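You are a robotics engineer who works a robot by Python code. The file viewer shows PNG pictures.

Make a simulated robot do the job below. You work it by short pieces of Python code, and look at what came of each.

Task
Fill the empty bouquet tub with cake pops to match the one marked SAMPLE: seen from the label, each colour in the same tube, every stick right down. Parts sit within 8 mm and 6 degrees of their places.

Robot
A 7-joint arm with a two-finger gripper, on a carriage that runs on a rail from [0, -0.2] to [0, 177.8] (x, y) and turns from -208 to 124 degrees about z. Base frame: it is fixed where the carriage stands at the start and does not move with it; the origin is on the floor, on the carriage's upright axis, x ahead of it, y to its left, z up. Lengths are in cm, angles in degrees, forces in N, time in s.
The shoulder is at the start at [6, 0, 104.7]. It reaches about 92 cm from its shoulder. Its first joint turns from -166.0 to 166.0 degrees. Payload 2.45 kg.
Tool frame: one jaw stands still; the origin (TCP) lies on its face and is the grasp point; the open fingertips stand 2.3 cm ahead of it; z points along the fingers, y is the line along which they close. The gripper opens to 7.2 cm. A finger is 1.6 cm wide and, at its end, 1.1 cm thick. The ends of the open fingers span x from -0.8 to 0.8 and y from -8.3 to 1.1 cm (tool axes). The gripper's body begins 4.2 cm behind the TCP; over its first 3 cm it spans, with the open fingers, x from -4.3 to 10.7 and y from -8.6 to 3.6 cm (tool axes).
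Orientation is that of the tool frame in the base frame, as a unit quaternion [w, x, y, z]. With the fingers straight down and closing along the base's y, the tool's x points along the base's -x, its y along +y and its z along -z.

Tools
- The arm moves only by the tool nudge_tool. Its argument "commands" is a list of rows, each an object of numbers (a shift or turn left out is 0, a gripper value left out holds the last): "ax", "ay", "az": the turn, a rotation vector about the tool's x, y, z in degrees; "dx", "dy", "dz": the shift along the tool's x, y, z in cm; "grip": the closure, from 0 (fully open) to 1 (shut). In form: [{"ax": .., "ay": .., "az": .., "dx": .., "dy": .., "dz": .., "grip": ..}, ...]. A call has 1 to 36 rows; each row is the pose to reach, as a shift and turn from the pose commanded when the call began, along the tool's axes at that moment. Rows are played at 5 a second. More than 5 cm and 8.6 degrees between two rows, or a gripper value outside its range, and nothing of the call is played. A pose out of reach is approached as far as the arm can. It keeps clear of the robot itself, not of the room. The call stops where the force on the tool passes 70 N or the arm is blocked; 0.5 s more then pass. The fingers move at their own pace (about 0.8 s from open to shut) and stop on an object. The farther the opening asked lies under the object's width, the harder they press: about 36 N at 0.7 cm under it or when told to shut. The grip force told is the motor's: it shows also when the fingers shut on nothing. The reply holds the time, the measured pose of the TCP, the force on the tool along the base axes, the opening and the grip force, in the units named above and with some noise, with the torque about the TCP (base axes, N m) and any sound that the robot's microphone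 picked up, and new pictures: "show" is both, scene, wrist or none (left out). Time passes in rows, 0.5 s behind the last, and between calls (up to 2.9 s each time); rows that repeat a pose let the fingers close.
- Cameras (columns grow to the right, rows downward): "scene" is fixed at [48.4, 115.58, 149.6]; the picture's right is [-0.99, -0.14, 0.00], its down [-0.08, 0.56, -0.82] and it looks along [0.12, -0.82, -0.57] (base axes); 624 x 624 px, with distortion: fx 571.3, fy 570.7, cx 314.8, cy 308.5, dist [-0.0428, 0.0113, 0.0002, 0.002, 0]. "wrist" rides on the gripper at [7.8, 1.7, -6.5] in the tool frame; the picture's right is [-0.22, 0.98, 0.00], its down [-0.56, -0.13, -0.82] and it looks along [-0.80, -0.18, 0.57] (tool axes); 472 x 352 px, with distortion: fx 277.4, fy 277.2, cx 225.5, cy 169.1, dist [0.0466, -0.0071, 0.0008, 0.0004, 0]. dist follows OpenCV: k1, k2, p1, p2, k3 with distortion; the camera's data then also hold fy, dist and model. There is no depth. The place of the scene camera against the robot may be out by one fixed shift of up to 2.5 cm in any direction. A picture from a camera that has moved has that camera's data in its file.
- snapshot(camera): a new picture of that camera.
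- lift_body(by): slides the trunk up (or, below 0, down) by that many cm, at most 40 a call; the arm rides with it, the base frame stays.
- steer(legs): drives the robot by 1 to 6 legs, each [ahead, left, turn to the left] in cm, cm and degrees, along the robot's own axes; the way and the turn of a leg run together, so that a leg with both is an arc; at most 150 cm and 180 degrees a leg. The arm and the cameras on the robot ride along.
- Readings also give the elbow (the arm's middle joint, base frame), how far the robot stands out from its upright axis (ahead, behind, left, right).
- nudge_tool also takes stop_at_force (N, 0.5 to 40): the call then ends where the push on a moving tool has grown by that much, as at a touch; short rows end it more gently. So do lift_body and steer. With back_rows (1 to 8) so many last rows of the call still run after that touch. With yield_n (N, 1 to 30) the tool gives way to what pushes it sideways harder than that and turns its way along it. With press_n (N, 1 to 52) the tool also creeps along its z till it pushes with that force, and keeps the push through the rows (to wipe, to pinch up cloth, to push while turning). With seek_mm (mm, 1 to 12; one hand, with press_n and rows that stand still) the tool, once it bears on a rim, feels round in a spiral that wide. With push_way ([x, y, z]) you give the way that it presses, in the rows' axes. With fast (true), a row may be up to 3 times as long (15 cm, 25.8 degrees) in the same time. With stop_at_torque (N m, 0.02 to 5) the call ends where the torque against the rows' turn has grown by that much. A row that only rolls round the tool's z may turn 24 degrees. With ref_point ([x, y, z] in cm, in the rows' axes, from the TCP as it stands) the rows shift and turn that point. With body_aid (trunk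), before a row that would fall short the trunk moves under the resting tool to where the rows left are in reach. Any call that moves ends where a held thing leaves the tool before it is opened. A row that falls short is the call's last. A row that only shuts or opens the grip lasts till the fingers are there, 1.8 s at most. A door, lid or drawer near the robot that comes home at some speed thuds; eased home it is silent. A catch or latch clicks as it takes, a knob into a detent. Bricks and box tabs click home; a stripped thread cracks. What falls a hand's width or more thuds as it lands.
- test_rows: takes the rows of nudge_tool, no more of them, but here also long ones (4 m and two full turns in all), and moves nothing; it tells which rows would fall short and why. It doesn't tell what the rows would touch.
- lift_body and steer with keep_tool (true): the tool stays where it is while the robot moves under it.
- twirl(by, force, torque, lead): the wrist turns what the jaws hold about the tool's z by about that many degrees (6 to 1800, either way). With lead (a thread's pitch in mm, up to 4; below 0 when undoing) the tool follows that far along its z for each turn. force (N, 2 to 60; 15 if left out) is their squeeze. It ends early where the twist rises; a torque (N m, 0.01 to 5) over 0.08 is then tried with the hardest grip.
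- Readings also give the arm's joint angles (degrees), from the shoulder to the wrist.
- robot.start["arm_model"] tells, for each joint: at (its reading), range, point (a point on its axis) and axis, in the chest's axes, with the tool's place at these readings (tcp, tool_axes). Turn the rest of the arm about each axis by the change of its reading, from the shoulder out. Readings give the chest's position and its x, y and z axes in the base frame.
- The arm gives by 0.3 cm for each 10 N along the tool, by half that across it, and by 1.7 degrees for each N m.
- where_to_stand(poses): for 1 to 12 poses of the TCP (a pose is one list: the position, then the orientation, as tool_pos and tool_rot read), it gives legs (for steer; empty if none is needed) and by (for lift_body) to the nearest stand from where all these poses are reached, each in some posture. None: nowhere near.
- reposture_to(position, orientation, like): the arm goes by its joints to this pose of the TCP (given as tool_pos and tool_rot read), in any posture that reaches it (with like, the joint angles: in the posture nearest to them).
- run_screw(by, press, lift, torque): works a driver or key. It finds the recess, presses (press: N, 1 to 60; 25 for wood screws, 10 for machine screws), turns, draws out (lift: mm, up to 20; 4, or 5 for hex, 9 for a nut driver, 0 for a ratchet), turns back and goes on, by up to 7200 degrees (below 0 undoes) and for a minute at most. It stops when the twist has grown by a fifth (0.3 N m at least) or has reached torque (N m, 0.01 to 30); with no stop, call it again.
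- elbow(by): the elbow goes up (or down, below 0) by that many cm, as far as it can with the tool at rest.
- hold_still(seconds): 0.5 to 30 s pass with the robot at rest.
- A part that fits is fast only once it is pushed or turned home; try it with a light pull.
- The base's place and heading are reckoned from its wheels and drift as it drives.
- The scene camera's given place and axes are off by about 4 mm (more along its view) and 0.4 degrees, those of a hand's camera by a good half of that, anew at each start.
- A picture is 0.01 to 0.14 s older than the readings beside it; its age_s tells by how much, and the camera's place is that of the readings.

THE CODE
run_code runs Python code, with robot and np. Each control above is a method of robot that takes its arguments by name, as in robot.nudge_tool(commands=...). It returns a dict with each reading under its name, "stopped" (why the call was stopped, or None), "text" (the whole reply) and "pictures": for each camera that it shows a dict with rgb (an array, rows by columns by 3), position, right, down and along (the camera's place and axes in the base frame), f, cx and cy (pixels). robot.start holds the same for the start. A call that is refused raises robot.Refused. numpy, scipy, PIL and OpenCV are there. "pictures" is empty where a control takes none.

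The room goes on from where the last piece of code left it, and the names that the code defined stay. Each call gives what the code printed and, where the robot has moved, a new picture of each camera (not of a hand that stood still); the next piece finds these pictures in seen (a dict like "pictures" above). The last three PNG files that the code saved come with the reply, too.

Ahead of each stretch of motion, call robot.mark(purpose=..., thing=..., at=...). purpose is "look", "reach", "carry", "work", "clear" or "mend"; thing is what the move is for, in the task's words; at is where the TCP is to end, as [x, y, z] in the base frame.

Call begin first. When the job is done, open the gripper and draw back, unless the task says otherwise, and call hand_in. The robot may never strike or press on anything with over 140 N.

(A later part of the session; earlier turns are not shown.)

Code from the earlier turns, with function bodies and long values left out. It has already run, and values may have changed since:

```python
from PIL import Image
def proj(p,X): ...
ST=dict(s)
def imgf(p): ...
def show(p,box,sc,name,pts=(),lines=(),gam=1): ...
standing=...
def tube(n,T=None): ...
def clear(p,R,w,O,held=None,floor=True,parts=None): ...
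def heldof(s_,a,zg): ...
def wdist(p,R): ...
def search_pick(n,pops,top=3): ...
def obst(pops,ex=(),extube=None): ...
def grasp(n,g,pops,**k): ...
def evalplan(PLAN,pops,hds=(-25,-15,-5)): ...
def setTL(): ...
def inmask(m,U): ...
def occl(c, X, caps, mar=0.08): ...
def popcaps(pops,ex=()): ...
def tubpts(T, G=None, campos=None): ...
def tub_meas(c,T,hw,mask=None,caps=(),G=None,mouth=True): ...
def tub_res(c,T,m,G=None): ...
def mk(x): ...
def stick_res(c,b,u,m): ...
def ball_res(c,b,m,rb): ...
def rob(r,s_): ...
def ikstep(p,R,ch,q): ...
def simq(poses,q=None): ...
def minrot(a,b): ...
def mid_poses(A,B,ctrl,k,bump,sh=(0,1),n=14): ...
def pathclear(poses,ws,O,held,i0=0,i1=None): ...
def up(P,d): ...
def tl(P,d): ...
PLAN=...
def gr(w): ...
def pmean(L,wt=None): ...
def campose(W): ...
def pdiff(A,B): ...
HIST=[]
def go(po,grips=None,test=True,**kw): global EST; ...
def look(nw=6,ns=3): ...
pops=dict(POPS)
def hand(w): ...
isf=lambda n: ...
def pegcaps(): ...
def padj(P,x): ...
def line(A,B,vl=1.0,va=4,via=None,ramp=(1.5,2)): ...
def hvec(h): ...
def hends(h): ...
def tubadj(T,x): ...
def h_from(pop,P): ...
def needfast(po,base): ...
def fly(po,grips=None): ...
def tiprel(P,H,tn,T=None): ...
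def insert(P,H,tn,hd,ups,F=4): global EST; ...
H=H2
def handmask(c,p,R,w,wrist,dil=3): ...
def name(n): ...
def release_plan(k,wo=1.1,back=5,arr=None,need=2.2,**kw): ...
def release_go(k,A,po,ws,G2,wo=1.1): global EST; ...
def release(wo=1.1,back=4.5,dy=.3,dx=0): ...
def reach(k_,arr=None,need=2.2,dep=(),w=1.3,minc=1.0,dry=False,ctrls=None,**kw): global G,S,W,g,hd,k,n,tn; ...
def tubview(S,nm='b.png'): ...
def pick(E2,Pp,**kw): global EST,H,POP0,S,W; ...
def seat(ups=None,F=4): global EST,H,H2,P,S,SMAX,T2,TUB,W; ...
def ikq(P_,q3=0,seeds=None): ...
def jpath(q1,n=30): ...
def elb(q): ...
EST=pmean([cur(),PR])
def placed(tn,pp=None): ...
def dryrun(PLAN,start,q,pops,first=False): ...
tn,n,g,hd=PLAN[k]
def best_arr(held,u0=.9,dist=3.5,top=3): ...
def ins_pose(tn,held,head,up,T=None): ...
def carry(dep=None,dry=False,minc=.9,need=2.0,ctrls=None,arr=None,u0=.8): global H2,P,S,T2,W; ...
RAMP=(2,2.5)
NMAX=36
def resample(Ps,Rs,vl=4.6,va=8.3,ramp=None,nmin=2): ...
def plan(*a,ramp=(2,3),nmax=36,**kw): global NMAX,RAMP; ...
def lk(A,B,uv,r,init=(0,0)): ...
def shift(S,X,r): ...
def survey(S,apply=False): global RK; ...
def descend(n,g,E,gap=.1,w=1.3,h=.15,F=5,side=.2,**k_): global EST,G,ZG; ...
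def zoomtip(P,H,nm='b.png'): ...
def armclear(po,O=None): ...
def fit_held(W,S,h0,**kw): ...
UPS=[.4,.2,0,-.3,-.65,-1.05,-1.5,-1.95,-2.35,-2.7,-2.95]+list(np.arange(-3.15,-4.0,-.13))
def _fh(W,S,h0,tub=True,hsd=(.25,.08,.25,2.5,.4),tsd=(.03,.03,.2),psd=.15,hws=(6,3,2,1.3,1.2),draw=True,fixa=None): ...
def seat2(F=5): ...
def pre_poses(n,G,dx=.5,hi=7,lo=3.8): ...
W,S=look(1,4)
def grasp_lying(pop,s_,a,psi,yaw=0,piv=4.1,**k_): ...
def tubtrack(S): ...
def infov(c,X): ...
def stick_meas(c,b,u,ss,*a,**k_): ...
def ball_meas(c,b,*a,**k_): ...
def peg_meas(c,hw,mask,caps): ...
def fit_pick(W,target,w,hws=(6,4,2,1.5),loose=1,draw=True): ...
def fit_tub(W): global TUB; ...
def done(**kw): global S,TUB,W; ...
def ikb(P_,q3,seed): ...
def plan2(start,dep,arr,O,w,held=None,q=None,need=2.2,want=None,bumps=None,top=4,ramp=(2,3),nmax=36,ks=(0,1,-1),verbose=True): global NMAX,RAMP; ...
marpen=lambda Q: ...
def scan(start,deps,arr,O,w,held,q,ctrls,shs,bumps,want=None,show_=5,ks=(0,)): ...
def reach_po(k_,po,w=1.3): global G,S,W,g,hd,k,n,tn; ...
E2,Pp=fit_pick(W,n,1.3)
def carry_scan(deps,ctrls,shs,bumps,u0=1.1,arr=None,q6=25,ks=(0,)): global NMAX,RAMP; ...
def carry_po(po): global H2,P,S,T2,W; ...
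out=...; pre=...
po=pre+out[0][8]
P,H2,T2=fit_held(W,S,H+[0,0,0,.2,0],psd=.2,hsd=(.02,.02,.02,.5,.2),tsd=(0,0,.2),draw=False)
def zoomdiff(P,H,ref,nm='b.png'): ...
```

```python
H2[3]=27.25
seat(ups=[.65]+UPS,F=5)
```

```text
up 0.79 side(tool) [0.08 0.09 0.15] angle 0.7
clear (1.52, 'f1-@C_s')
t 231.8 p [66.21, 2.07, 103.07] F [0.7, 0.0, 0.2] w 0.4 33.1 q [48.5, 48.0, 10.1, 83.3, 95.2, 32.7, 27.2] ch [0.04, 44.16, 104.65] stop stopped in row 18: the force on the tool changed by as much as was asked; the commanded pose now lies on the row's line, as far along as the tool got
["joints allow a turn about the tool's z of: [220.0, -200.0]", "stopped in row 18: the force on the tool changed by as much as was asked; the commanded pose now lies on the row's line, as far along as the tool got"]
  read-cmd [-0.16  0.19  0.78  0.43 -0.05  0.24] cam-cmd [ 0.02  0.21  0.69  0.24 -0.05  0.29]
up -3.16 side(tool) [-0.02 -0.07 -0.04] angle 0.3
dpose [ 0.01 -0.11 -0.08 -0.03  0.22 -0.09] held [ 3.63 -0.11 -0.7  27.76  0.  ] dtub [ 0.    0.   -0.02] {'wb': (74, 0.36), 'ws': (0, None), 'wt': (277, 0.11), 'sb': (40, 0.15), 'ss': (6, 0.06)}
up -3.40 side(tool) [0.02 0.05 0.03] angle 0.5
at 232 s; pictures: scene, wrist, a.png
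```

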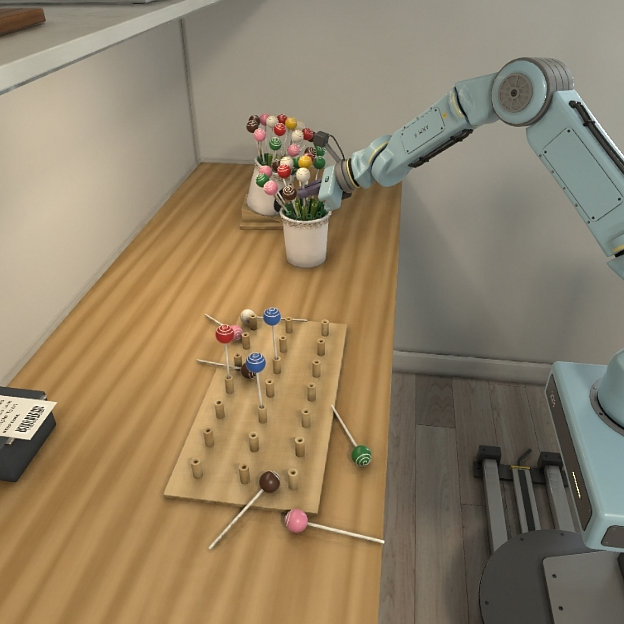

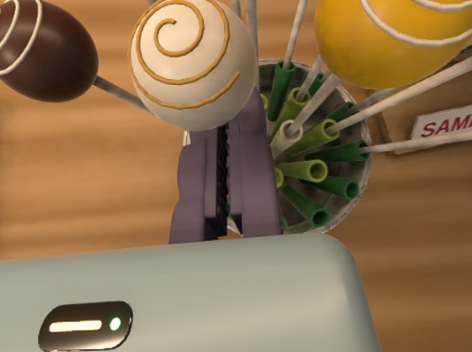

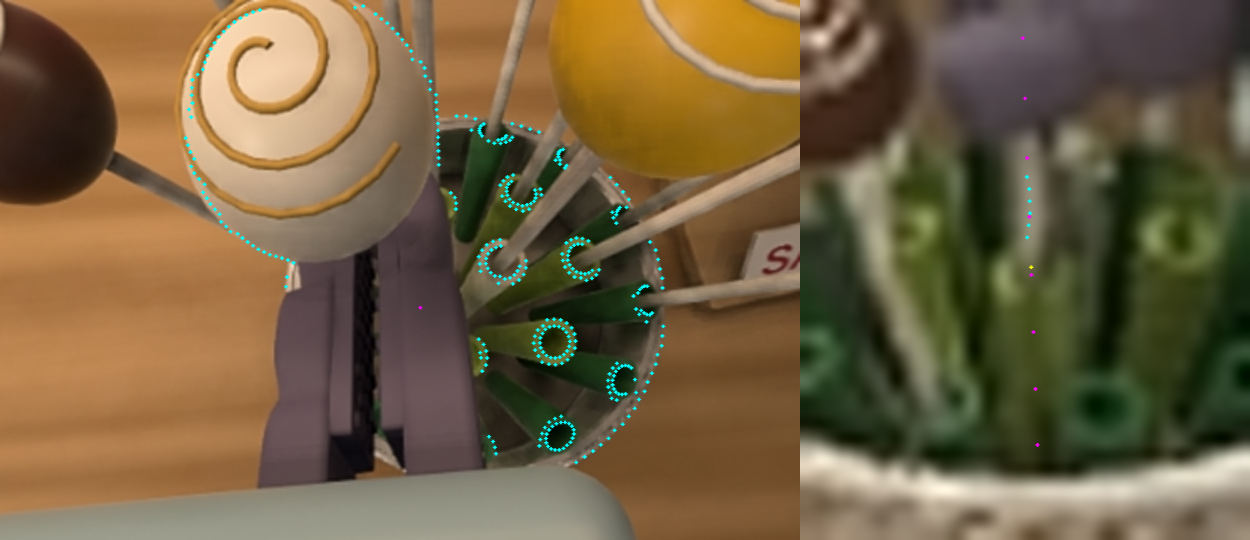

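```python
done()
O=obst(pops,['white1']);print(pops['white1'])
for g_ in((3.6,8,-6),(4.0,8,0),(4.3,12,0),(4.3,8,0),(4.6,12,0)):
    p,R,zg=grasp_lying(pops['white1'],*g_,gap=.05,h=0);print(g_,zg,clear(p,R,1.3,O,floor=False),wdist(p,R))
PLAN[12]=('i215','white1',(4.3,10,0),-3);p,R,zg=grasp('white1',PLAN[12][2],pops);G2=(p,R)
out=scan(EST,[[up(EST,[-2,2.5,2])],[up(EST,[-3,4,1])]],pre_poses('white1',G2,dx=.3),obst(pops),1.3,None,None,[(0,y,z) for y in(0,.6,1.4,2.2) for z in(-2,-1,0)],[(0,1)],[(0,0,0),(-3,0,3)],want=lambda Q:max(0,18-Q[:,5].min())*.3,show_=6)
```

```text
release clear (1.41, 'f1-@C_s')
t 233.5 p [62.22, 2.33, 104.93] F [0.6, -1.0, -1.2] w 1.1 0.0 q [51.4, 42.8, 9.8, 90.5, 95.3, 36.0, 24.0] ch [0.05, 44.16, 104.66] stop None
["joints allow a turn about the tool's z of: [150.0, -190.0]"]
  read-cmd [-0.05  0.22 -0.04  0.09 -0.24 -0.09] cam-cmd [-0.13 -0.01 -0.15 -0.08 -0.12 -0.04]
rack 8 [ 0.05 -0.09] 0.37
blue1 [ 0.24 -0.16] 0.05; redS3 [ 0.05 -0.19] 0.04; blue2 [ 0.2  -0.19] 0.04; white1 [0.17 0.  ] 0.07; pink1 [ 0.07 -0.11] 0.06; brown1 [ 0.11 -0.07] 0.09; green2 [ 0. -0.] 0.02; brown4 [ 0.01 -0.08] 0.03; pink2 [0.01 0.02] 0.00
tub (array([-0.17,  0.18]), 0.01930021494626999) sample (array([-0.06,  0.27]), 0.25443035364151)
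tub [-0.17  0.18] 0.01930021494626999 [67.64 -1.43 99.21]
fit_tub [ 0.01 -0.07 -0.1  -0.15  0.05 -0.01 -0.    0.   -0.03] 388 0.13 [67.64 -1.43 99.21] -0.91
[array([74.66, 27.05, 86.09]), array([63.18, 24.97, 84.82])]
(3.6, 8, -6) 1.4 (0.64, 'm2-peg20') 69.09903726757038
(4.0, 8, 0) 1.4 (0.95, 'm2-peg20') 67.83482915633874
(4.3, 12, 0) 1.4 (1.11, 'm2-peg20') 68.79498821888012
(4.3, 8, 0) 1.4 (1.24, 'm2-peg20') 67.56567448382059
(4.6, 12, 0) 1.4 (1.41, 'm2-peg20') 68.52503199363885
17.6 [1, (0, 0.6, 0), (0, 1), (-3, 0, 3), 50, 20, array([  6.,  65., -24.,  53.,  -2.,  82., 120.])] 12 (2.08, 'f0-@i95', 0)
17.7 [1, (0, 0.6, 0), (0, 1), (0, 0, 0), 50, 20, array([  5.,  65., -27.,  53.,   0.,  83., 119.])] 12 (2.07, 'f0-@i95', 0)
17.8 [1, (0, 1.4, 0), (0, 1), (0, 0, 0), 50, 18, array([  6.,  65., -24.,  53.,  -3.,  82., 121.])] 14 (2.07, 'f0-@i95', 0)
17.9 [1, (0, 1.4, 0), (0, 1), (-3, 0, 3), 50, 18, array([  7.,  64., -21.,  53.,  -5.,  82., 122.])] 14 (2.08, 'f0-@i95', 0)
18.1 [1, (0, 1.4, -1), (0, 1), (0, 0, 0), 50, 20, array([  6.,  65., -24.,  53.,  -2.,  82., 120.])] 13 (2.07, 'f0-@i95', 0)
18.2 [1, (0, 0.6, 0), (0, 1), (-3, 0, 3), 46, 20, array([  6.,  65., -24.,  53.,  -2.,  82., 121.])] 13 (2.27, 'f0-@i95', 0)
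at 233 s; pictures: scene, wrist
```

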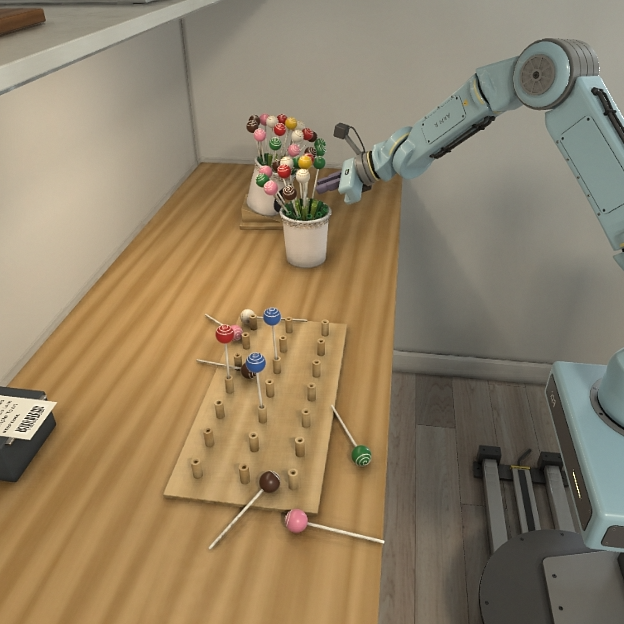

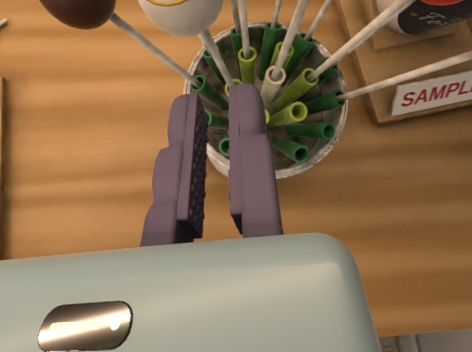

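```python
po=out[0][8];print([clear(*x,1.3,obst(pops))[0] for x in po],armclear(po))
reach_po(12,po);E2,Pp=fit_pick(W,n,1.3)
```

```text
[2.08, 3.29, 4.25, 4.95, 5.61, 6.98, 8.05, 8.57, 7.79, 4.79, 2.17, 1.51] (11.2, '@o80')
t 236.2 p [71.34, 25.91, 90.85] F [-0.3, -0.6, -0.3] w 1.31 0.0 q [4.7, 65.5, -27.3, 52.3, 0.5, 83.0, 118.9] ch [0.05, 44.15, 104.66] stop None
["joints allow a turn about the tool's z of: [110.0, -320.0]"]
  read-cmd [ 0.16 -0.    0.01 -0.1  -0.14  0.05] cam-cmd [ 0.14 -0.03 -0.1  -0.13 -0.08  0.2 ]
dpose [ 0.08 -0.02 -0.23 -0.05 -0.01  0.04] pegs 57 0.2
white1 [ 0.02 -0.06 -0.    0.02 -0.05 -0.  ] n 25 11 med 0.06 0.06
at 236 s; pictures: scene, wrist, a.png
```

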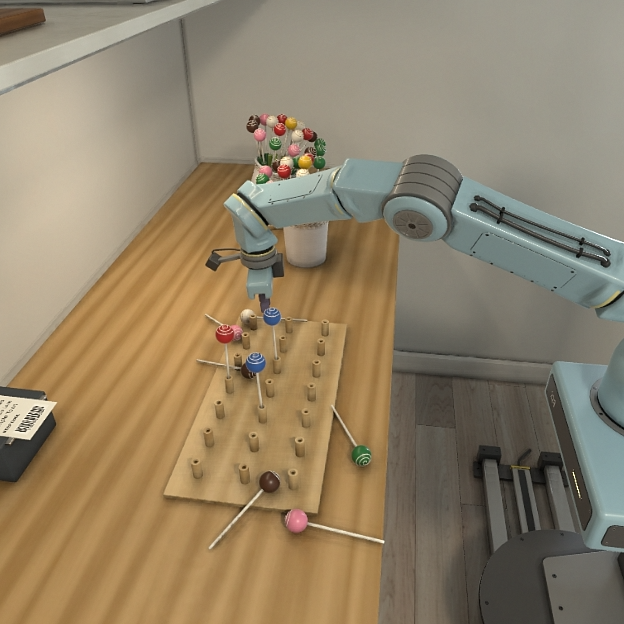

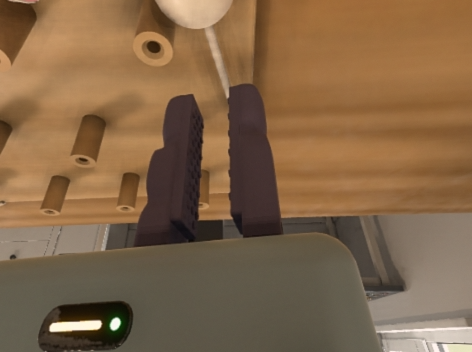

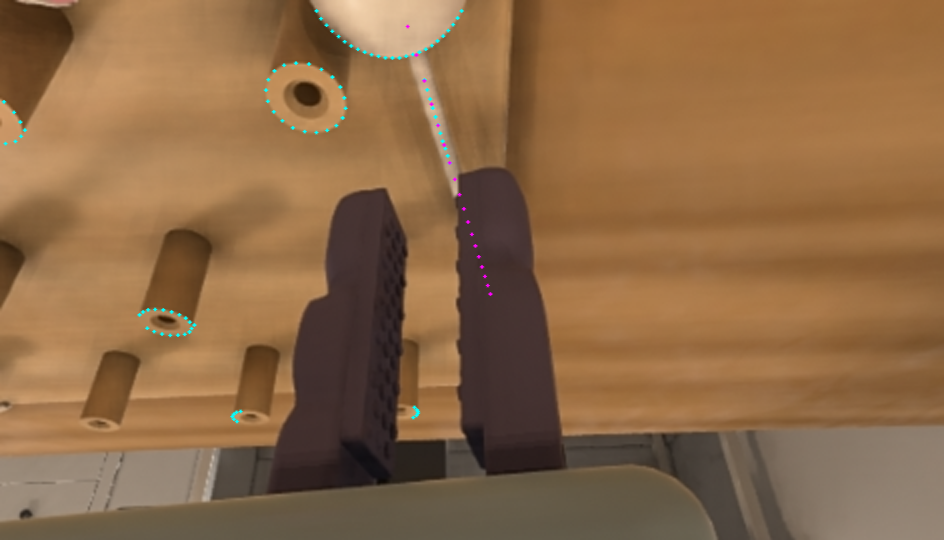

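```python
pick(E2,Pp,gap=.05,h=0.0)
CT=[(0,y,z) for y in(0,.6,1.4,2.2) for z in(-2,-1,0)]
if n not in pops:
    pre,out=carry_scan([[[-1,0,3.5]]],CT,[(0,1),(0,.8)],[(-4,0,3),(-7,0,4),(-9,0,7)])
```

```text
zg 1.40 d [ 0.48  0.26 -3.6 ] others (1.11, 'm0-peg20') own (0.04, 'f1-white1_s')
t 238.9 p [70.46, 26.07, 87.25] F [0.0, 0.5, -0.2] w 0.41 33.0 q [4.2, 66.7, -26.7, 56.8, 3.7, 76.4, 120.1] ch [0.04, 44.16, 104.66] stop None
["joints allow a turn about the tool's z of: [110.0, -320.0]"]
  read-cmd [-0.15  0.07  0.23 -0.1  -0.14  0.11] cam-cmd [-0.26  0.05  0.02 -0.16  0.1   0.24]
h0 [ 4.23 -0.16  0.65 10.    0.  ]
dpose [ 0.  0.  0.  0.  0. -0.] held [ 4.37 -0.13  0.51  9.96 -0.03] dtub [0. 0. 0.] {'wb': (67, 0.08), 'ws': (2, 0.28)}
arr [-0.51  0.    0.86] [(1.94, 'm0-@C'), (2.44, 'm0-@C'), (3.21, 'm0-@C'), (4.12, 'held-@C')] end (1.46, 'm0-@C')
17.2 [1, (0, 0.6, 0), (0, 1), (-9, 0, 7), 53, 10, array([ 57.,  54.,  11.,  81., 101.,  66.,  24.])] 16 (2.86, 'm0-@C', 13)
17.4 [1, (0, 1.4, -1), (0, 1), (-7, 0, 4), 54, 10, array([ 58.,  54.,  12.,  81., 101.,  65.,  24.])] 16 (2.92, 'm0-@C', 13)
17.6 [1, (0, 1.4, -1), (0, 1), (-4, 0, 3), 54, 10, array([ 59.,  54.,  15.,  81., 100.,  64.,  23.])] 16 (2.76, 'held-@i95', 7)
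17.6 [1, (0, 0.6, -1), (0, 1), (-7, 0, 4), 54, 10, array([ 59.,  54.,  15.,  81., 100.,  64.,  23.])] 16 (2.87, 'm0-@C', 13)
17.6 [1, (0, 1.4, -2), (0, 1), (-4, 0, 3), 54, 10, array([ 59.,  54.,  15.,  81., 100.,  64.,  23.])] 16 (2.26, 'held-@i95', 6)
17.7 [1, (0, 0.6, 0), (0, 1), (-7, 0, 4), 54, 10, array([ 60.,  54.,  16.,  81., 100.,  63.,  23.])] 16 (2.82, 'm0-@C', 13)
at 239 s; pictures: scene, wrist, a.png
```

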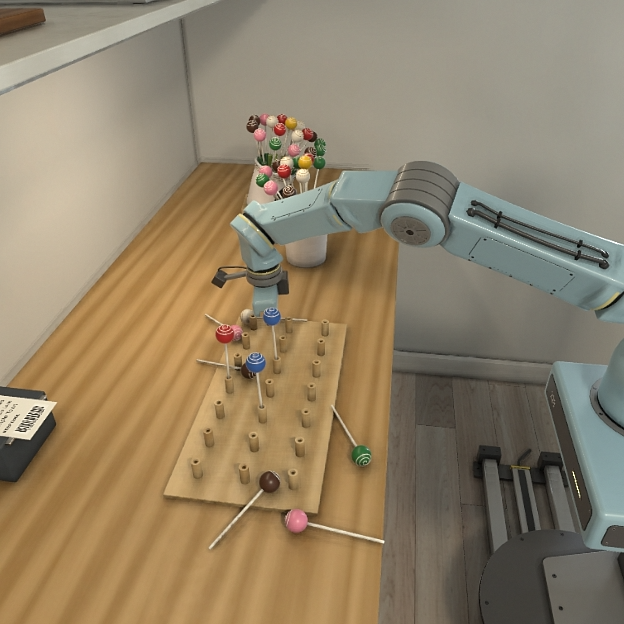

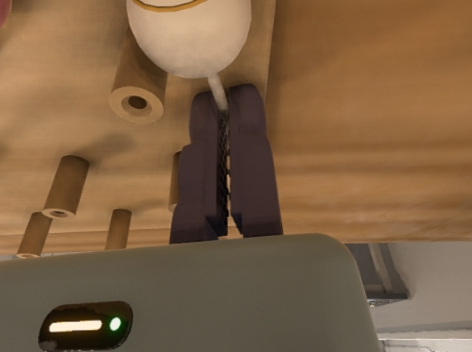

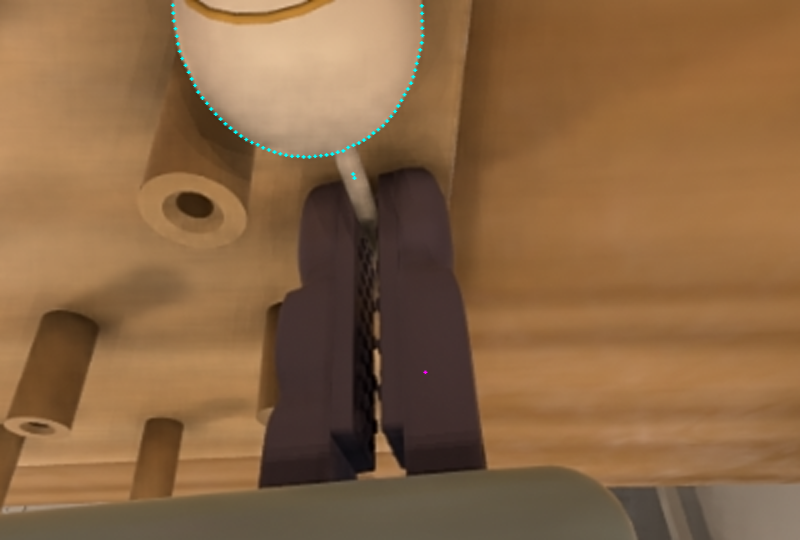

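```python
pre=[tl(x,[0,.2,0]) for x in pre];po=pre+out[0][8];print([clear(*x,.42,obst(pops),hends(H))[0] for x in po],armclear(po))
carry_po(po)
```

```text
[0.32, 1.06, 2.91, 6.3, 9.65, 8.81, 8.91, 8.42, 8.9, 8.82, 8.62, 8.12, 7.73, 6.48, 4.87, 2.86, 1.34, 0.64] (9.1, 'blue1')
t 243.0 p [62.52, -3.82, 106.56] F [-0.7, -0.1, 0.0] w 0.41 33.9 q [55.6, 53.2, 8.1, 81.3, 101.7, 67.9, 24.0] ch [0.04, 44.15, 104.64] stop None
["joints allow a turn about the tool's z of: [150.0, -200.0]"]
  read-cmd [-0.12  0.19  0.19  0.17  0.02 -0.24] cam-cmd [-0.2   0.08 -0.03 -0.05  0.09 -0.21]
dpose [-0.05 -0.06  0.03 -0.03  0.18 -0.03] held [ 4.34 -0.16  0.57 10.05 -0.03] dtub [0.   0.   0.08] {'wb': (65, 0.17), 'ws': (0, None), 'wt': (109, 0.19), 'sb': (37, 0.18), 'ss': (31, 0.07)}
up 1.17 side(tool) [-0.02 -0.06 -0.09] angle 0.1
at 243 s; pictures: scene, wrist, a.png
```

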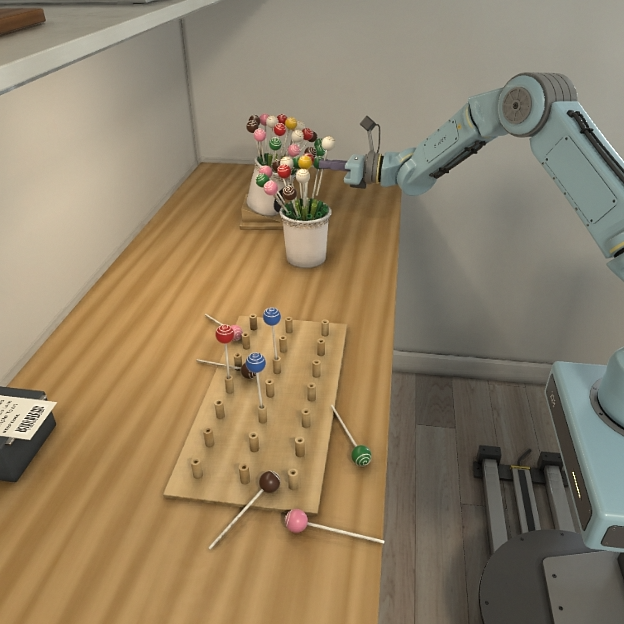

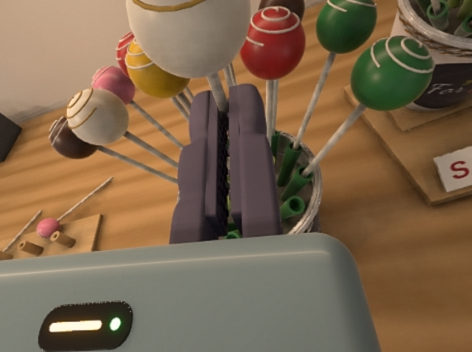

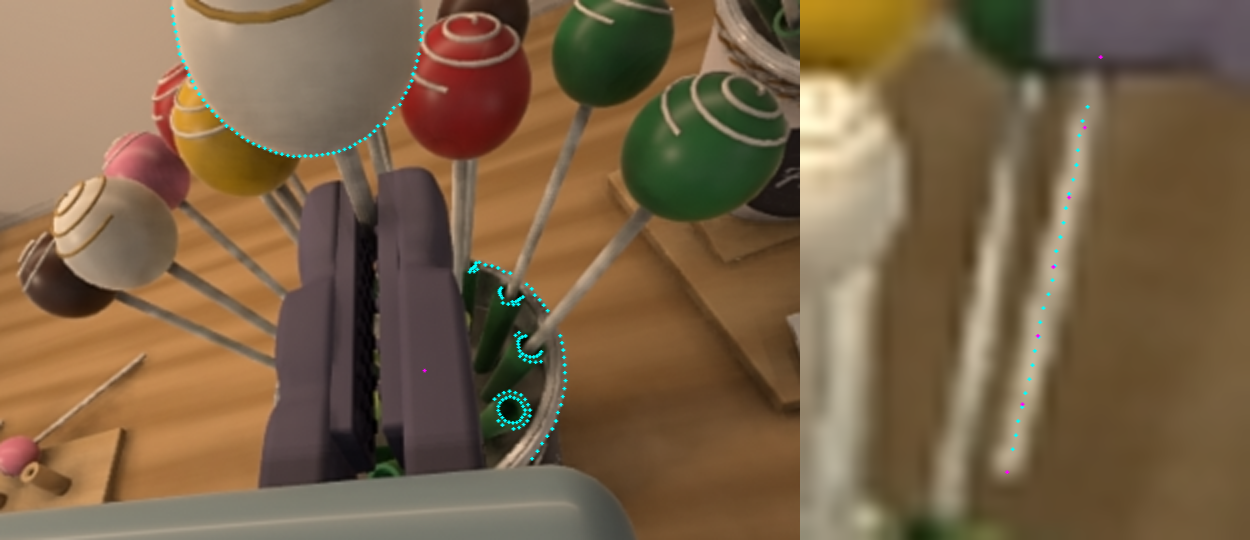

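```python
seat(ups=[.95,.65]+UPS,F=5)
```

```text
up 1.17 side(tool) [-0.02 -0.06 -0.09] angle 0.1
clear (1.49, 'm0-@C')
t 247.1 p [63.41, -3.23, 102.31] F [0.4, -0.3, 0.8] w 0.41 33.5 q [54.7, 57.7, 8.6, 80.5, 103.4, 69.5, 19.2] ch [0.04, 44.16, 104.64] stop stopped in row 18: the force on the tool changed by as much as was asked; the commanded pose now lies on the row's line, as far along as the tool got
["joints allow a turn about the tool's z of: [150.0, -200.0]", "stopped in row 18: the force on the tool changed by as much as was asked; the commanded pose now lies on the row's line, as far along as the tool got"]
  read-cmd [-0.17  0.12  0.8   0.14 -0.15 -0.26] cam-cmd [-0.15 -0.1   0.43 -0.02  0.13 -0.12]
up -3.30 side(tool) [-0.01 -0.09 -0.03] angle 0.1
dpose [ 0.02 -0.13 -0.07 -0.11  0.09  0.02] held [ 4.33 -0.16  0.59  9.98 -0.01] dtub [ 0.    0.   -0.02] {'wb': (65, 0.12), 'ws': (1, 0.41), 'wt': (173, 0.15), 'sb': (39, 0.18), 'ss': (15, 0.09)}
up -3.38 side(tool) [-0.    0.06 -0.02] angle 0.1
at 247 s; pictures: scene, wrist, a.png
```

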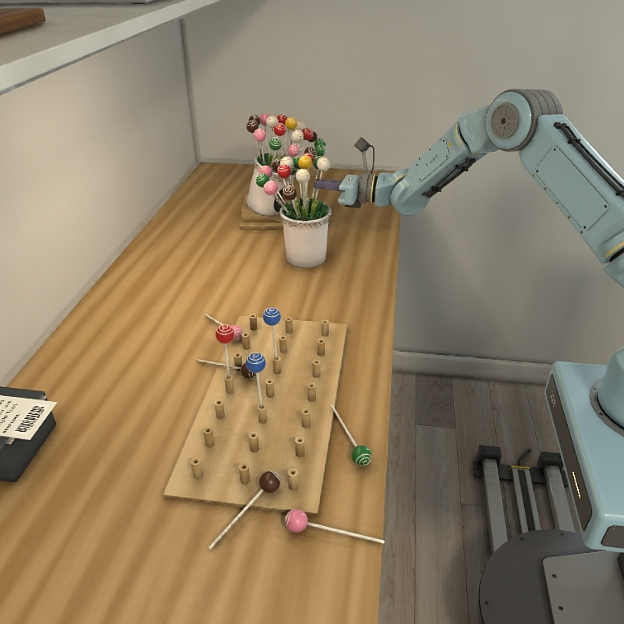

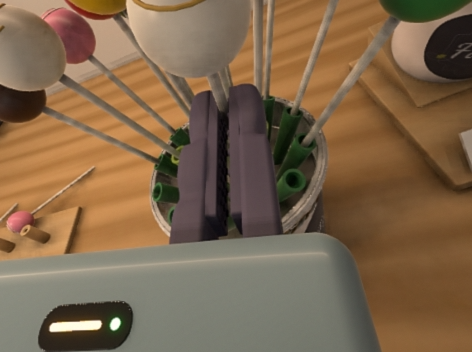

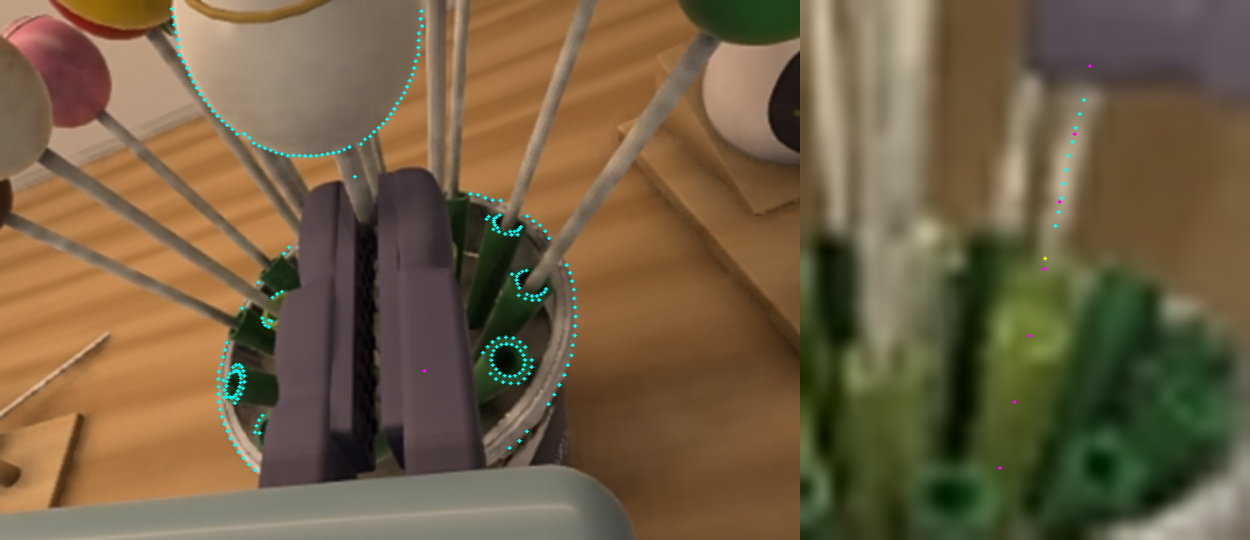

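```python
done(dx=.6)
O=obst(pops,['brown4']);print(pops['brown4'])
for g_ in((3.0,15,0),(3.2,15,0),(3.6,15,0),(4.8,15,0),(5.2,15,0)):
    p,R,zg=grasp_lying(pops['brown4'],*g_,gap=.05,h=0);print(g_,zg,clear(p,R,1.3,O,floor=False),wdist(p,R))
PLAN[13]=('o110','brown4',(3.3,15,0),0);p,R,zg=grasp('brown4',PLAN[13][2],pops);G2=(p,R)
out=scan(EST,[[up(EST,[-2.5,3,1])]],pre_poses('brown4',G2,dx=.3),obst(pops),1.3,None,None,CT,[(0,1)],[(-3,0,3),(-6,0,6)],want=lambda Q:max(0,18-Q[:,5].min())*.3,show_=6,ks=(0,-1))
```

```text
release clear (1.56, 'm0-@C_s')
t 248.8 p [58.77, -3.5, 102.57] F [0.4, 0.0, -1.0] w 1.07 0.0 q [58.6, 54.2, 8.4, 88.0, 100.2, 74.5, 15.4] ch [0.05, 44.16, 104.64] stop None
["joints allow a turn about the tool's z of: [160.0, -190.0]"]
  read-cmd [-0.15  0.13  0.05  0.19 -0.23 -0.09] cam-cmd [-0.11  0.13  0.03  0.03 -0.09  0.06]
rack 8 [ 0.06 -0.1 ] 0.37
blue1 [ 0.27 -0.16] 0.06; redS3 [ 0.05 -0.19] 0.04; blue2 [ 0.2  -0.19] 0.04; pink1 [ 0.08 -0.13] 0.06; brown1 [ 0.11 -0.08] 0.09; green2 [0. 0.] 0.02; brown4 [ 0.01 -0.08] 0.03; pink2 [0.01 0.02] 0.01
tub (array([-0.16,  0.18]), 0.017374668270349503) sample (array([-0.05,  0.28]), 0.2550903558731079)
tub [-0.16  0.18] 0.017374668270349503 [67.64 -1.42 99.21]
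fit_tub [-0.08 -0.09 -0.06 -0.09  0.05 -0.02  0.    0.   -0.08] 217 0.17 [67.64 -1.42 99.21] -0.92
[array([62.1 , 65.52, 86.04]), array([68.1 , 75.42, 84.16])]
(3.0, 15, 0) 1.4 (0.65, 'm2-peg16') 60.712234477550986
(3.2, 15, 0) 1.4198857879410656 (0.77, 'm2-peg16') 60.86798365671037
(3.6, 15, 0) 1.4842435297760912 (0.99, 'm2-peg16') 61.17834528597557
(4.8, 15, 0) 1.6773167552811674 (1.91, 'm2-peg16') 62.11469407602011
(5.2, 15, 0) 1.7416744971161928 (2.26, 'm2-peg16') 62.42852111131651
32.3 [1, (0, 2.2, 0), (0, 1), (-6, 0, 6), 28, 8, array([-22.,  50.,  -1.,  82.,  -7.,  51., -55.])] 32 (2.51, 'body-blue2', 27)
32.5 [1, (0, 2.2, 0), (0, 1), (-3, 0, 3), 32, 8, array([-24.,  50.,  -4.,  82.,  -4.,  51., -57.])] 32 (1.27, 'body-blue2', 26)
33.4 [1, (0, 1.4, -1), (0, 1), (-3, 0, 3), 31, 7, array([-20.,  50.,   2.,  82., -11.,  51., -52.])] 33 (2.01, 'body-blue2', 27)
33.4 [1, (0, 2.2, -1), (0, 1), (-3, 0, 3), 34, 6, array([-20.,  50.,   3.,  82., -11.,  51., -52.])] 33 (1.52, 'body-blue2', 27)
33.4 [1, (0, 1.4, 0), (0, 1), (-6, 0, 6), 24, 8, array([-23.,  50.,  -3.,  82.,  -5.,  51., -56.])] 33 (2.88, 'f0-@i215', 0)
33.7 [1, (0, 2.2, -1), (0, 1), (-6, 0, 6), 30, 7, array([-18.,  50.,   5.,  82., -14.,  51., -50.])] 33 (2.71, 'body-blue2', 28)
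at 249 s; pictures: scene, wrist
```

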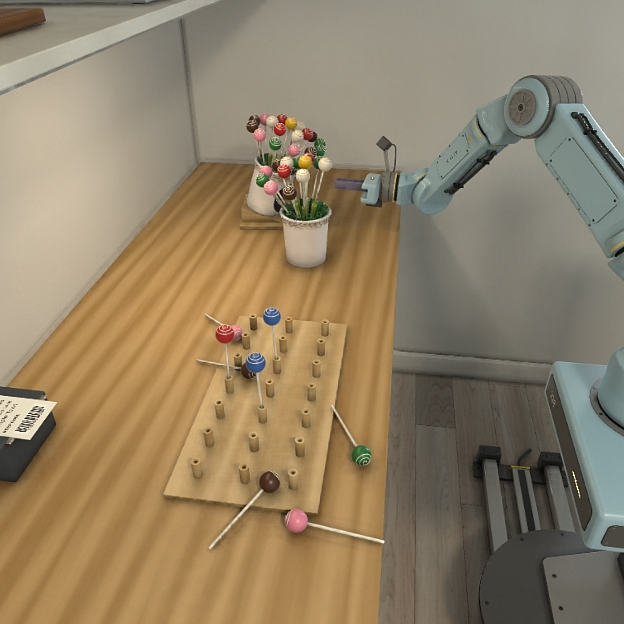

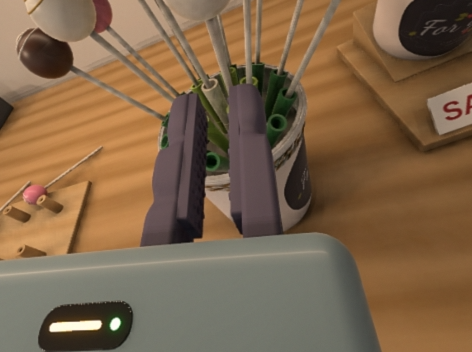

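```python
PLAN[13]=('o110','brown4',(3.5,15,0),0)
po=max(out,key=lambda o:o[-1][0])[8];print([clear(*x,1.3,obst(pops))[0] for x in po],armclear(po))
reach_po(13,po);E2,Pp=fit_pick(W,n,1.3)
```

```text
[2.88, 4.98, 6.73, 8.26, 9.02, 10.22, 11.57, 12.7, 13.93, 15.4, 16.53, 16.5, 16.52, 15.38, 15.17, 13.74, 12.35, 11.26, 10.43, 9.71, 9.29, 9.33, 8.18, 6.74, 5.44, 4.89, 4.59, 3.41, 2.95, 4.03, 4.24, 2.25, 1.58] (12.2, 'blue2')
t 255.9 p [62.87, 68.06, 91.0] F [-0.8, 0.8, -0.4] w 1.28 0.0 q [-23.0, 49.8, -2.2, 82.3, -5.8, 50.4, -55.7] ch [0.03, 44.16, 104.64] stop None
["joints allow a turn about the tool's z of: [320.0, -150.0]"]
  read-cmd [-0.06  0.22  0.16  0.08 -0.35  0.21] cam-cmd [-0.06  0.2  -0.    0.13 -0.53  0.26]
dpose [-0.1  -0.04 -0.16  0.02  0.11 -0.01] pegs 31 0.33
brown4 [-0.01 -0.01 -0.01 -0.05  0.02 -0.  ] n 37 9 med 0.19 0.04
at 256 s; pictures: scene, wrist, a.png
```

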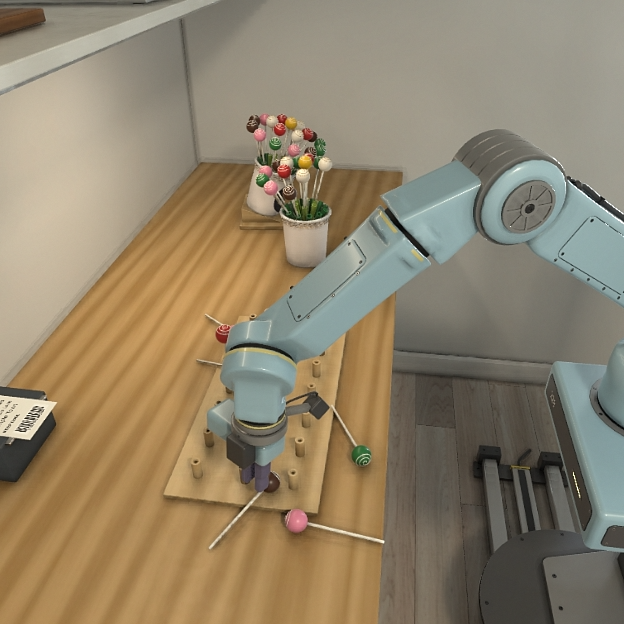

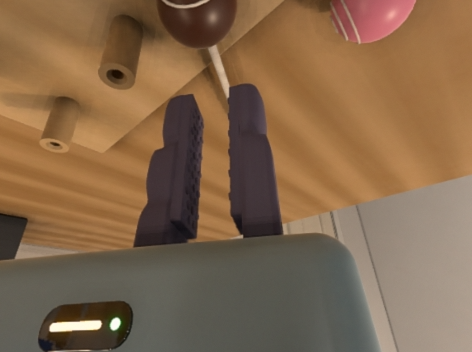

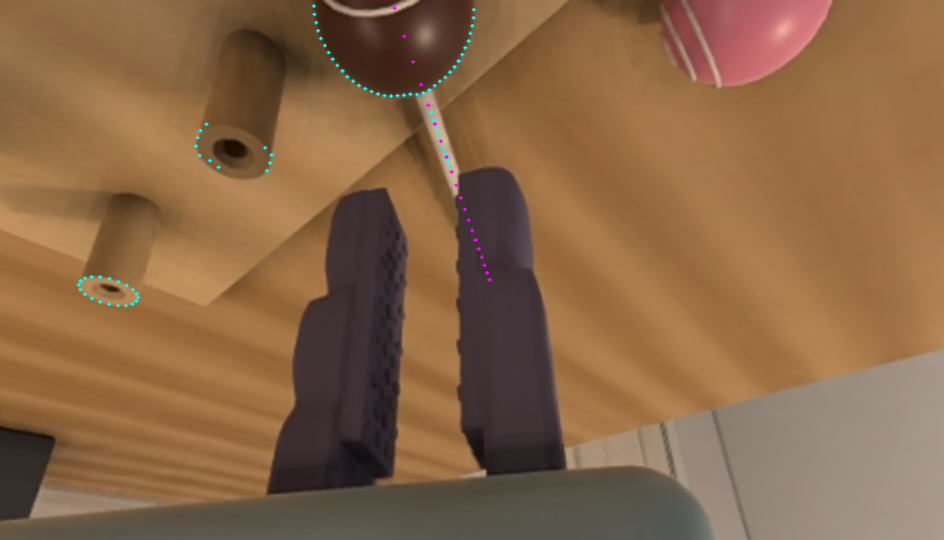

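```python
import inspect
pick(E2,Pp,gap=.05,h=0.0); print(n in pops, ST['gripper_width'], ST['wrist_force'])
```

```text
zg 1.48 d [ 0.48  0.41 -3.86] others (0.95, 'm2-peg16') own (0.04, 'f0-brown4_s')
t 258.8 p [63.57, 68.45, 87.23] F [-0.5, -0.1, -0.7] w 0.39 32.8 q [-22.7, 54.4, -1.7, 79.6, -5.3, 48.5, -55.1] ch [0.04, 44.16, 104.64] stop None
["joints allow a turn about the tool's z of: [290.0, -150.0]"]
  read-cmd [-0.01 -0.02  0.29  0.03  0.18 -0.1 ] cam-cmd [ 0.13  0.05  0.15 -0.    0.09  0.09]
h0 [ 3.38 -0.16  0.57 15.    0.  ]
dpose [ 0.  0.  0.  0.  0. -0.] held [ 3.29 -0.18  0.66 15.    0.  ] dtub [0. 0. 0.] {'wb': (71, 0.21), 'ws': (0, None)}
False 0.39 [-0.5, -0.1, -0.7]
at 259 s; pictures: scene, wrist, a.png
```

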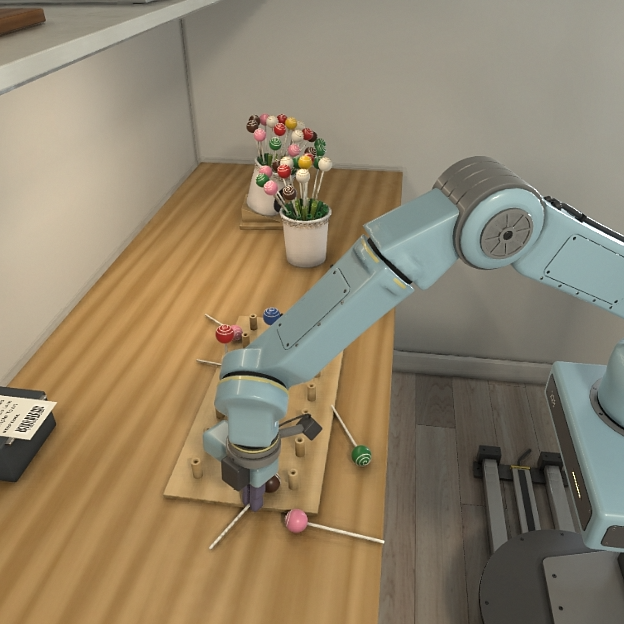

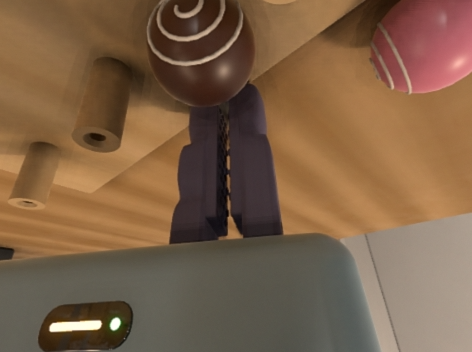

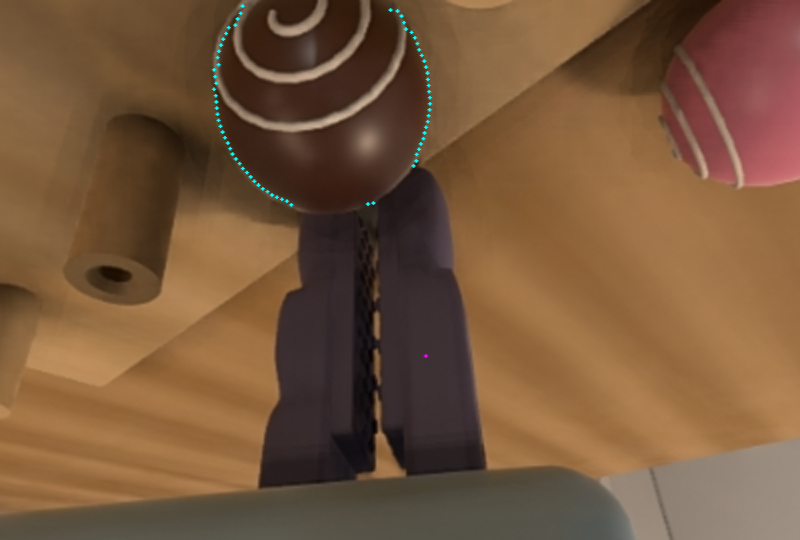

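```python
print(CT)
pre,out=carry_scan([[[-2,0,4]],[]],[(0,0,0),(0,0,-1),(0,-1,-1),(0,1,-1),(0,1,0),(0,-1,0)],[(0,1),(.15,1)],[(-6,0,6),(-3,0,8)],ks=(0,1))
```

```text
[(0, 0, -2), (0, 0, -1), (0, 0, 0), (0, 0.6, -2), (0, 0.6, -1), (0, 0.6, 0), (0, 1.4, -2), (0, 1.4, -1), (0, 1.4, 0), (0, 2.2, -2), (0, 2.2, -1), (0, 2.2, 0)]
arr [-0.32  0.53  0.79] [(2.26, 'held-tub'), (3.12, 'f0-@i95'), (3.47, 'held-@o80'), (3.7, 'held-@o80')] end (1.85, 'f0-@i95')
29.2 [0, (0, 1, -1), (0, 1), (-6, 0, 6), 30, 6, array([ 43.,  44.,   1., 100., 113.,  68., -21.])] 29 (0.97, 'held-blue2', 6)
29.5 [0, (0, 1, -1), (0, 1), (-3, 0, 8), 37, 6, array([ 40.,  44.,  -4., 100., 113.,  71., -19.])] 29 (1.4, 'body-blue2', 2)
29.8 [1, (0, 1, 0), (0, 1), (-3, 0, 8), 32, 7, array([ 48.,  44.,   7., 100., 113.,  65., -23.])] 29 (2.75, 'held-peg06', 0)
30.1 [0, (0, 1, 0), (0, 1), (-3, 0, 8), 32, 7, array([ 56.,  45.,  19., 100., 114.,  58., -26.])] 28 (1.28, 'body-blue2', 2)
30.2 [0, (0, 0, -1), (0, 1), (-3, 0, 8), 33, 12, array([ 42.,  44.,  -1., 100., 113.,  69., -20.])] 30 (1.61, 'held-blue2', 6)
30.7 [1, (0, 1, -1), (0, 1), (-6, 0, 6), 30, 6, array([ 38.,  44.,  -6., 100., 113.,  72., -19.])] 30 (2.72, 'held-peg06', 0)
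at 259 s; pictures: none, as the robot has not moved
```

```python
carry_po(pre+out[2][8])
```

```text
t 265.2 p [63.11, 7.09, 105.84] F [-1.1, -0.6, -0.2] w 0.39 33.0 q [44.8, 43.8, 2.8, 99.7, 112.7, 66.8, -20.8] ch [0.04, 44.15, 104.66] stop None
["joints allow a turn about the tool's z of: [270.0, -160.0]"]
  read-cmd [ 0.07 -0.25  0.27 -0.22 -0.01 -0.21] cam-cmd [ 0.14 -0.3   0.21 -0.22  0.18 -0.25]
dpose [-0.03 -0.17  0.13  0.01  0.09 -0.04] held [ 3.32 -0.16  0.58 16.25 -0.  ] dtub [ 0.   -0.    0.03] {'wb': (71, 0.16), 'ws': (0, None), 'wt': (330, 0.13), 'sb': (26, 0.23), 'ss': (15, 0.08)}
up 1.23 side(tool) [0.05 0.5  0.2 ] angle 1.0
at 265 s; pictures: scene, wrist, a.png
```

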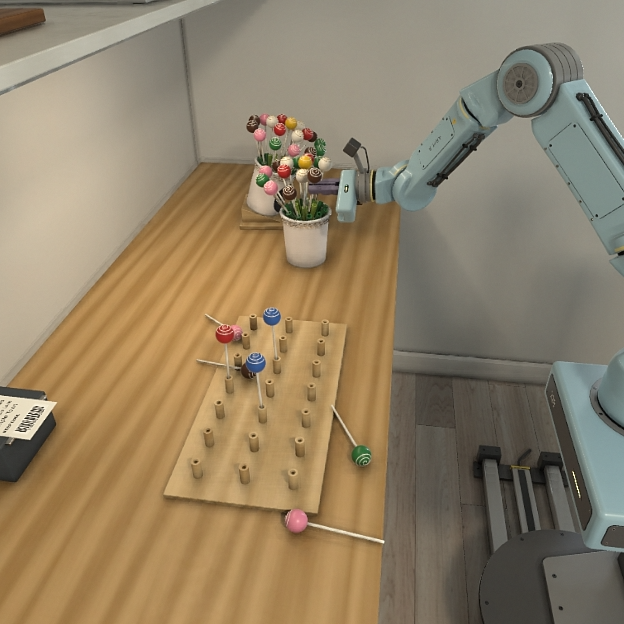

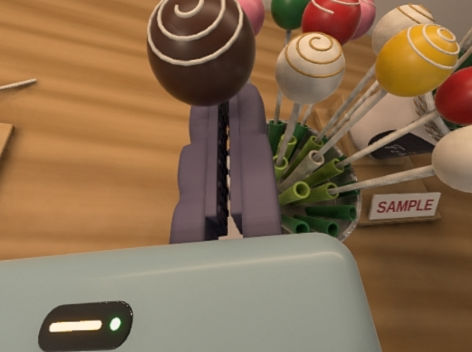

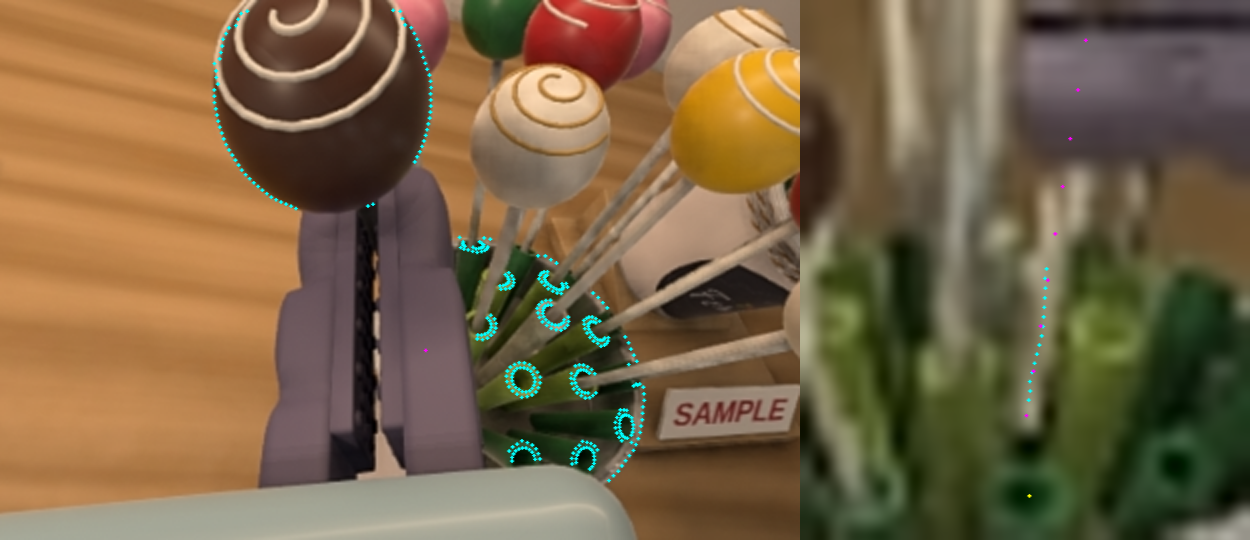

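```python
seat(ups=[.85,.6]+UPS,F=5)
```

```text
up 1.23 side(tool) [0.05 0.5  0.2 ] angle 1.0
clear (1.6, 'f0-@i95')
t 267.4 p [63.27, 6.91, 104.17] F [-1.1, -2.3, 1.9] w 0.39 33.7 q [44.4, 45.4, 2.4, 99.5, 113.2, 67.0, -22.2] ch [0.02, 44.15, 104.66] stop stopped in row 8: the force on the tool changed by as much as was asked; the commanded pose now lies on the row's line, as far along as the tool got
["joints allow a turn about the tool's z of: [270.0, -160.0]", "stopped in row 8: the force on the tool changed by as much as was asked; the commanded pose now lies on the row's line, as far along as the tool got"]
  read-cmd [-0.58  1.86  3.02 -0.55 -0.26  0.35] cam-cmd [-0.6   1.75  2.96 -0.63 -0.05  0.24]
up -0.39 side(tool) [ 0.   -0.14  0.01] angle 0.6
dpose [-0.02 -0.06 -0.02  0.05  0.07 -0.04] held [ 3.32 -0.18  0.58 15.7   0.  ] dtub [-0.    0.    0.02] {'wb': (71, 0.18), 'ws': (0, None), 'wt': (370, 0.11), 'sb': (25, 0.21), 'ss': (7, 0.09)}
up -0.43 side(tool) [-0.04 -0.13 -0.13] angle 0.6
at 267 s; pictures: scene, wrist, a.png
```

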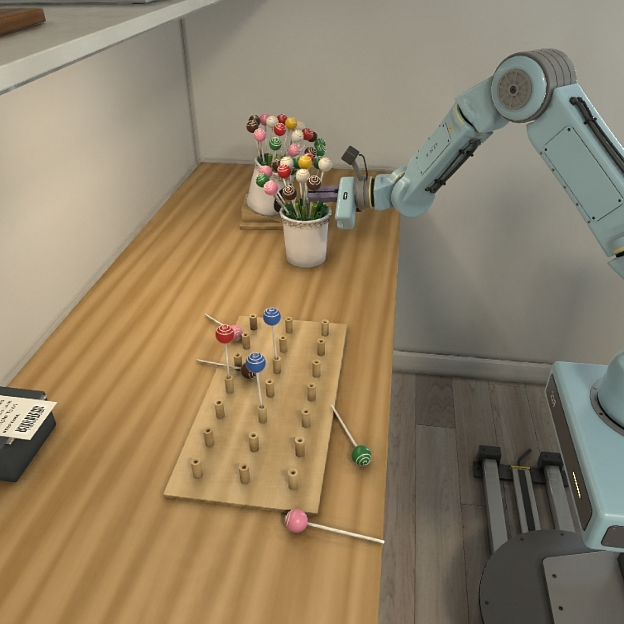

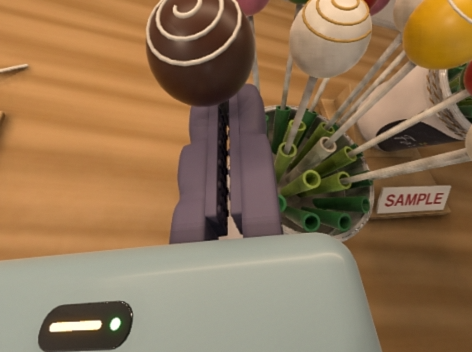

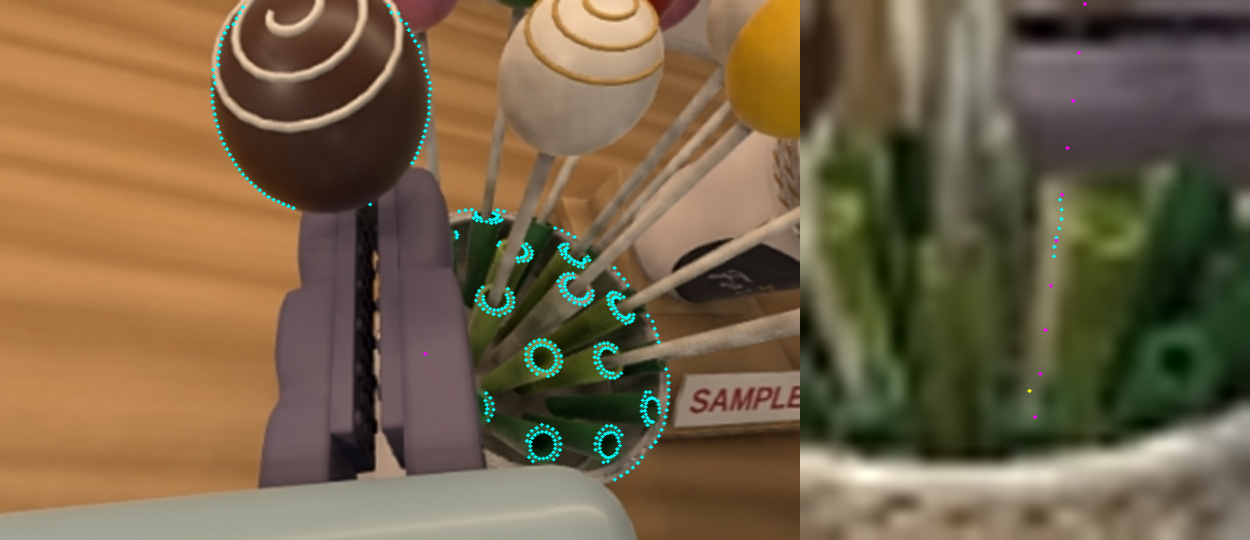

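```python
print(UPS)
zoomtip(P,H2)
show(S,(295,185,335,225),20,'b.png',[])
```

```text
[0.4, 0.2, 0, -0.3, -0.65, -1.05, -1.5, -1.95, -2.35, -2.7, -2.95, np.float64(-3.15), np.float64(-3.28), np.float64(-3.4099999999999997), np.float64(-3.5399999999999996), np.float64(-3.6699999999999995), np.float64(-3.7999999999999994), np.float64(-3.9299999999999993)]
at 267 s; pictures: b.png
```

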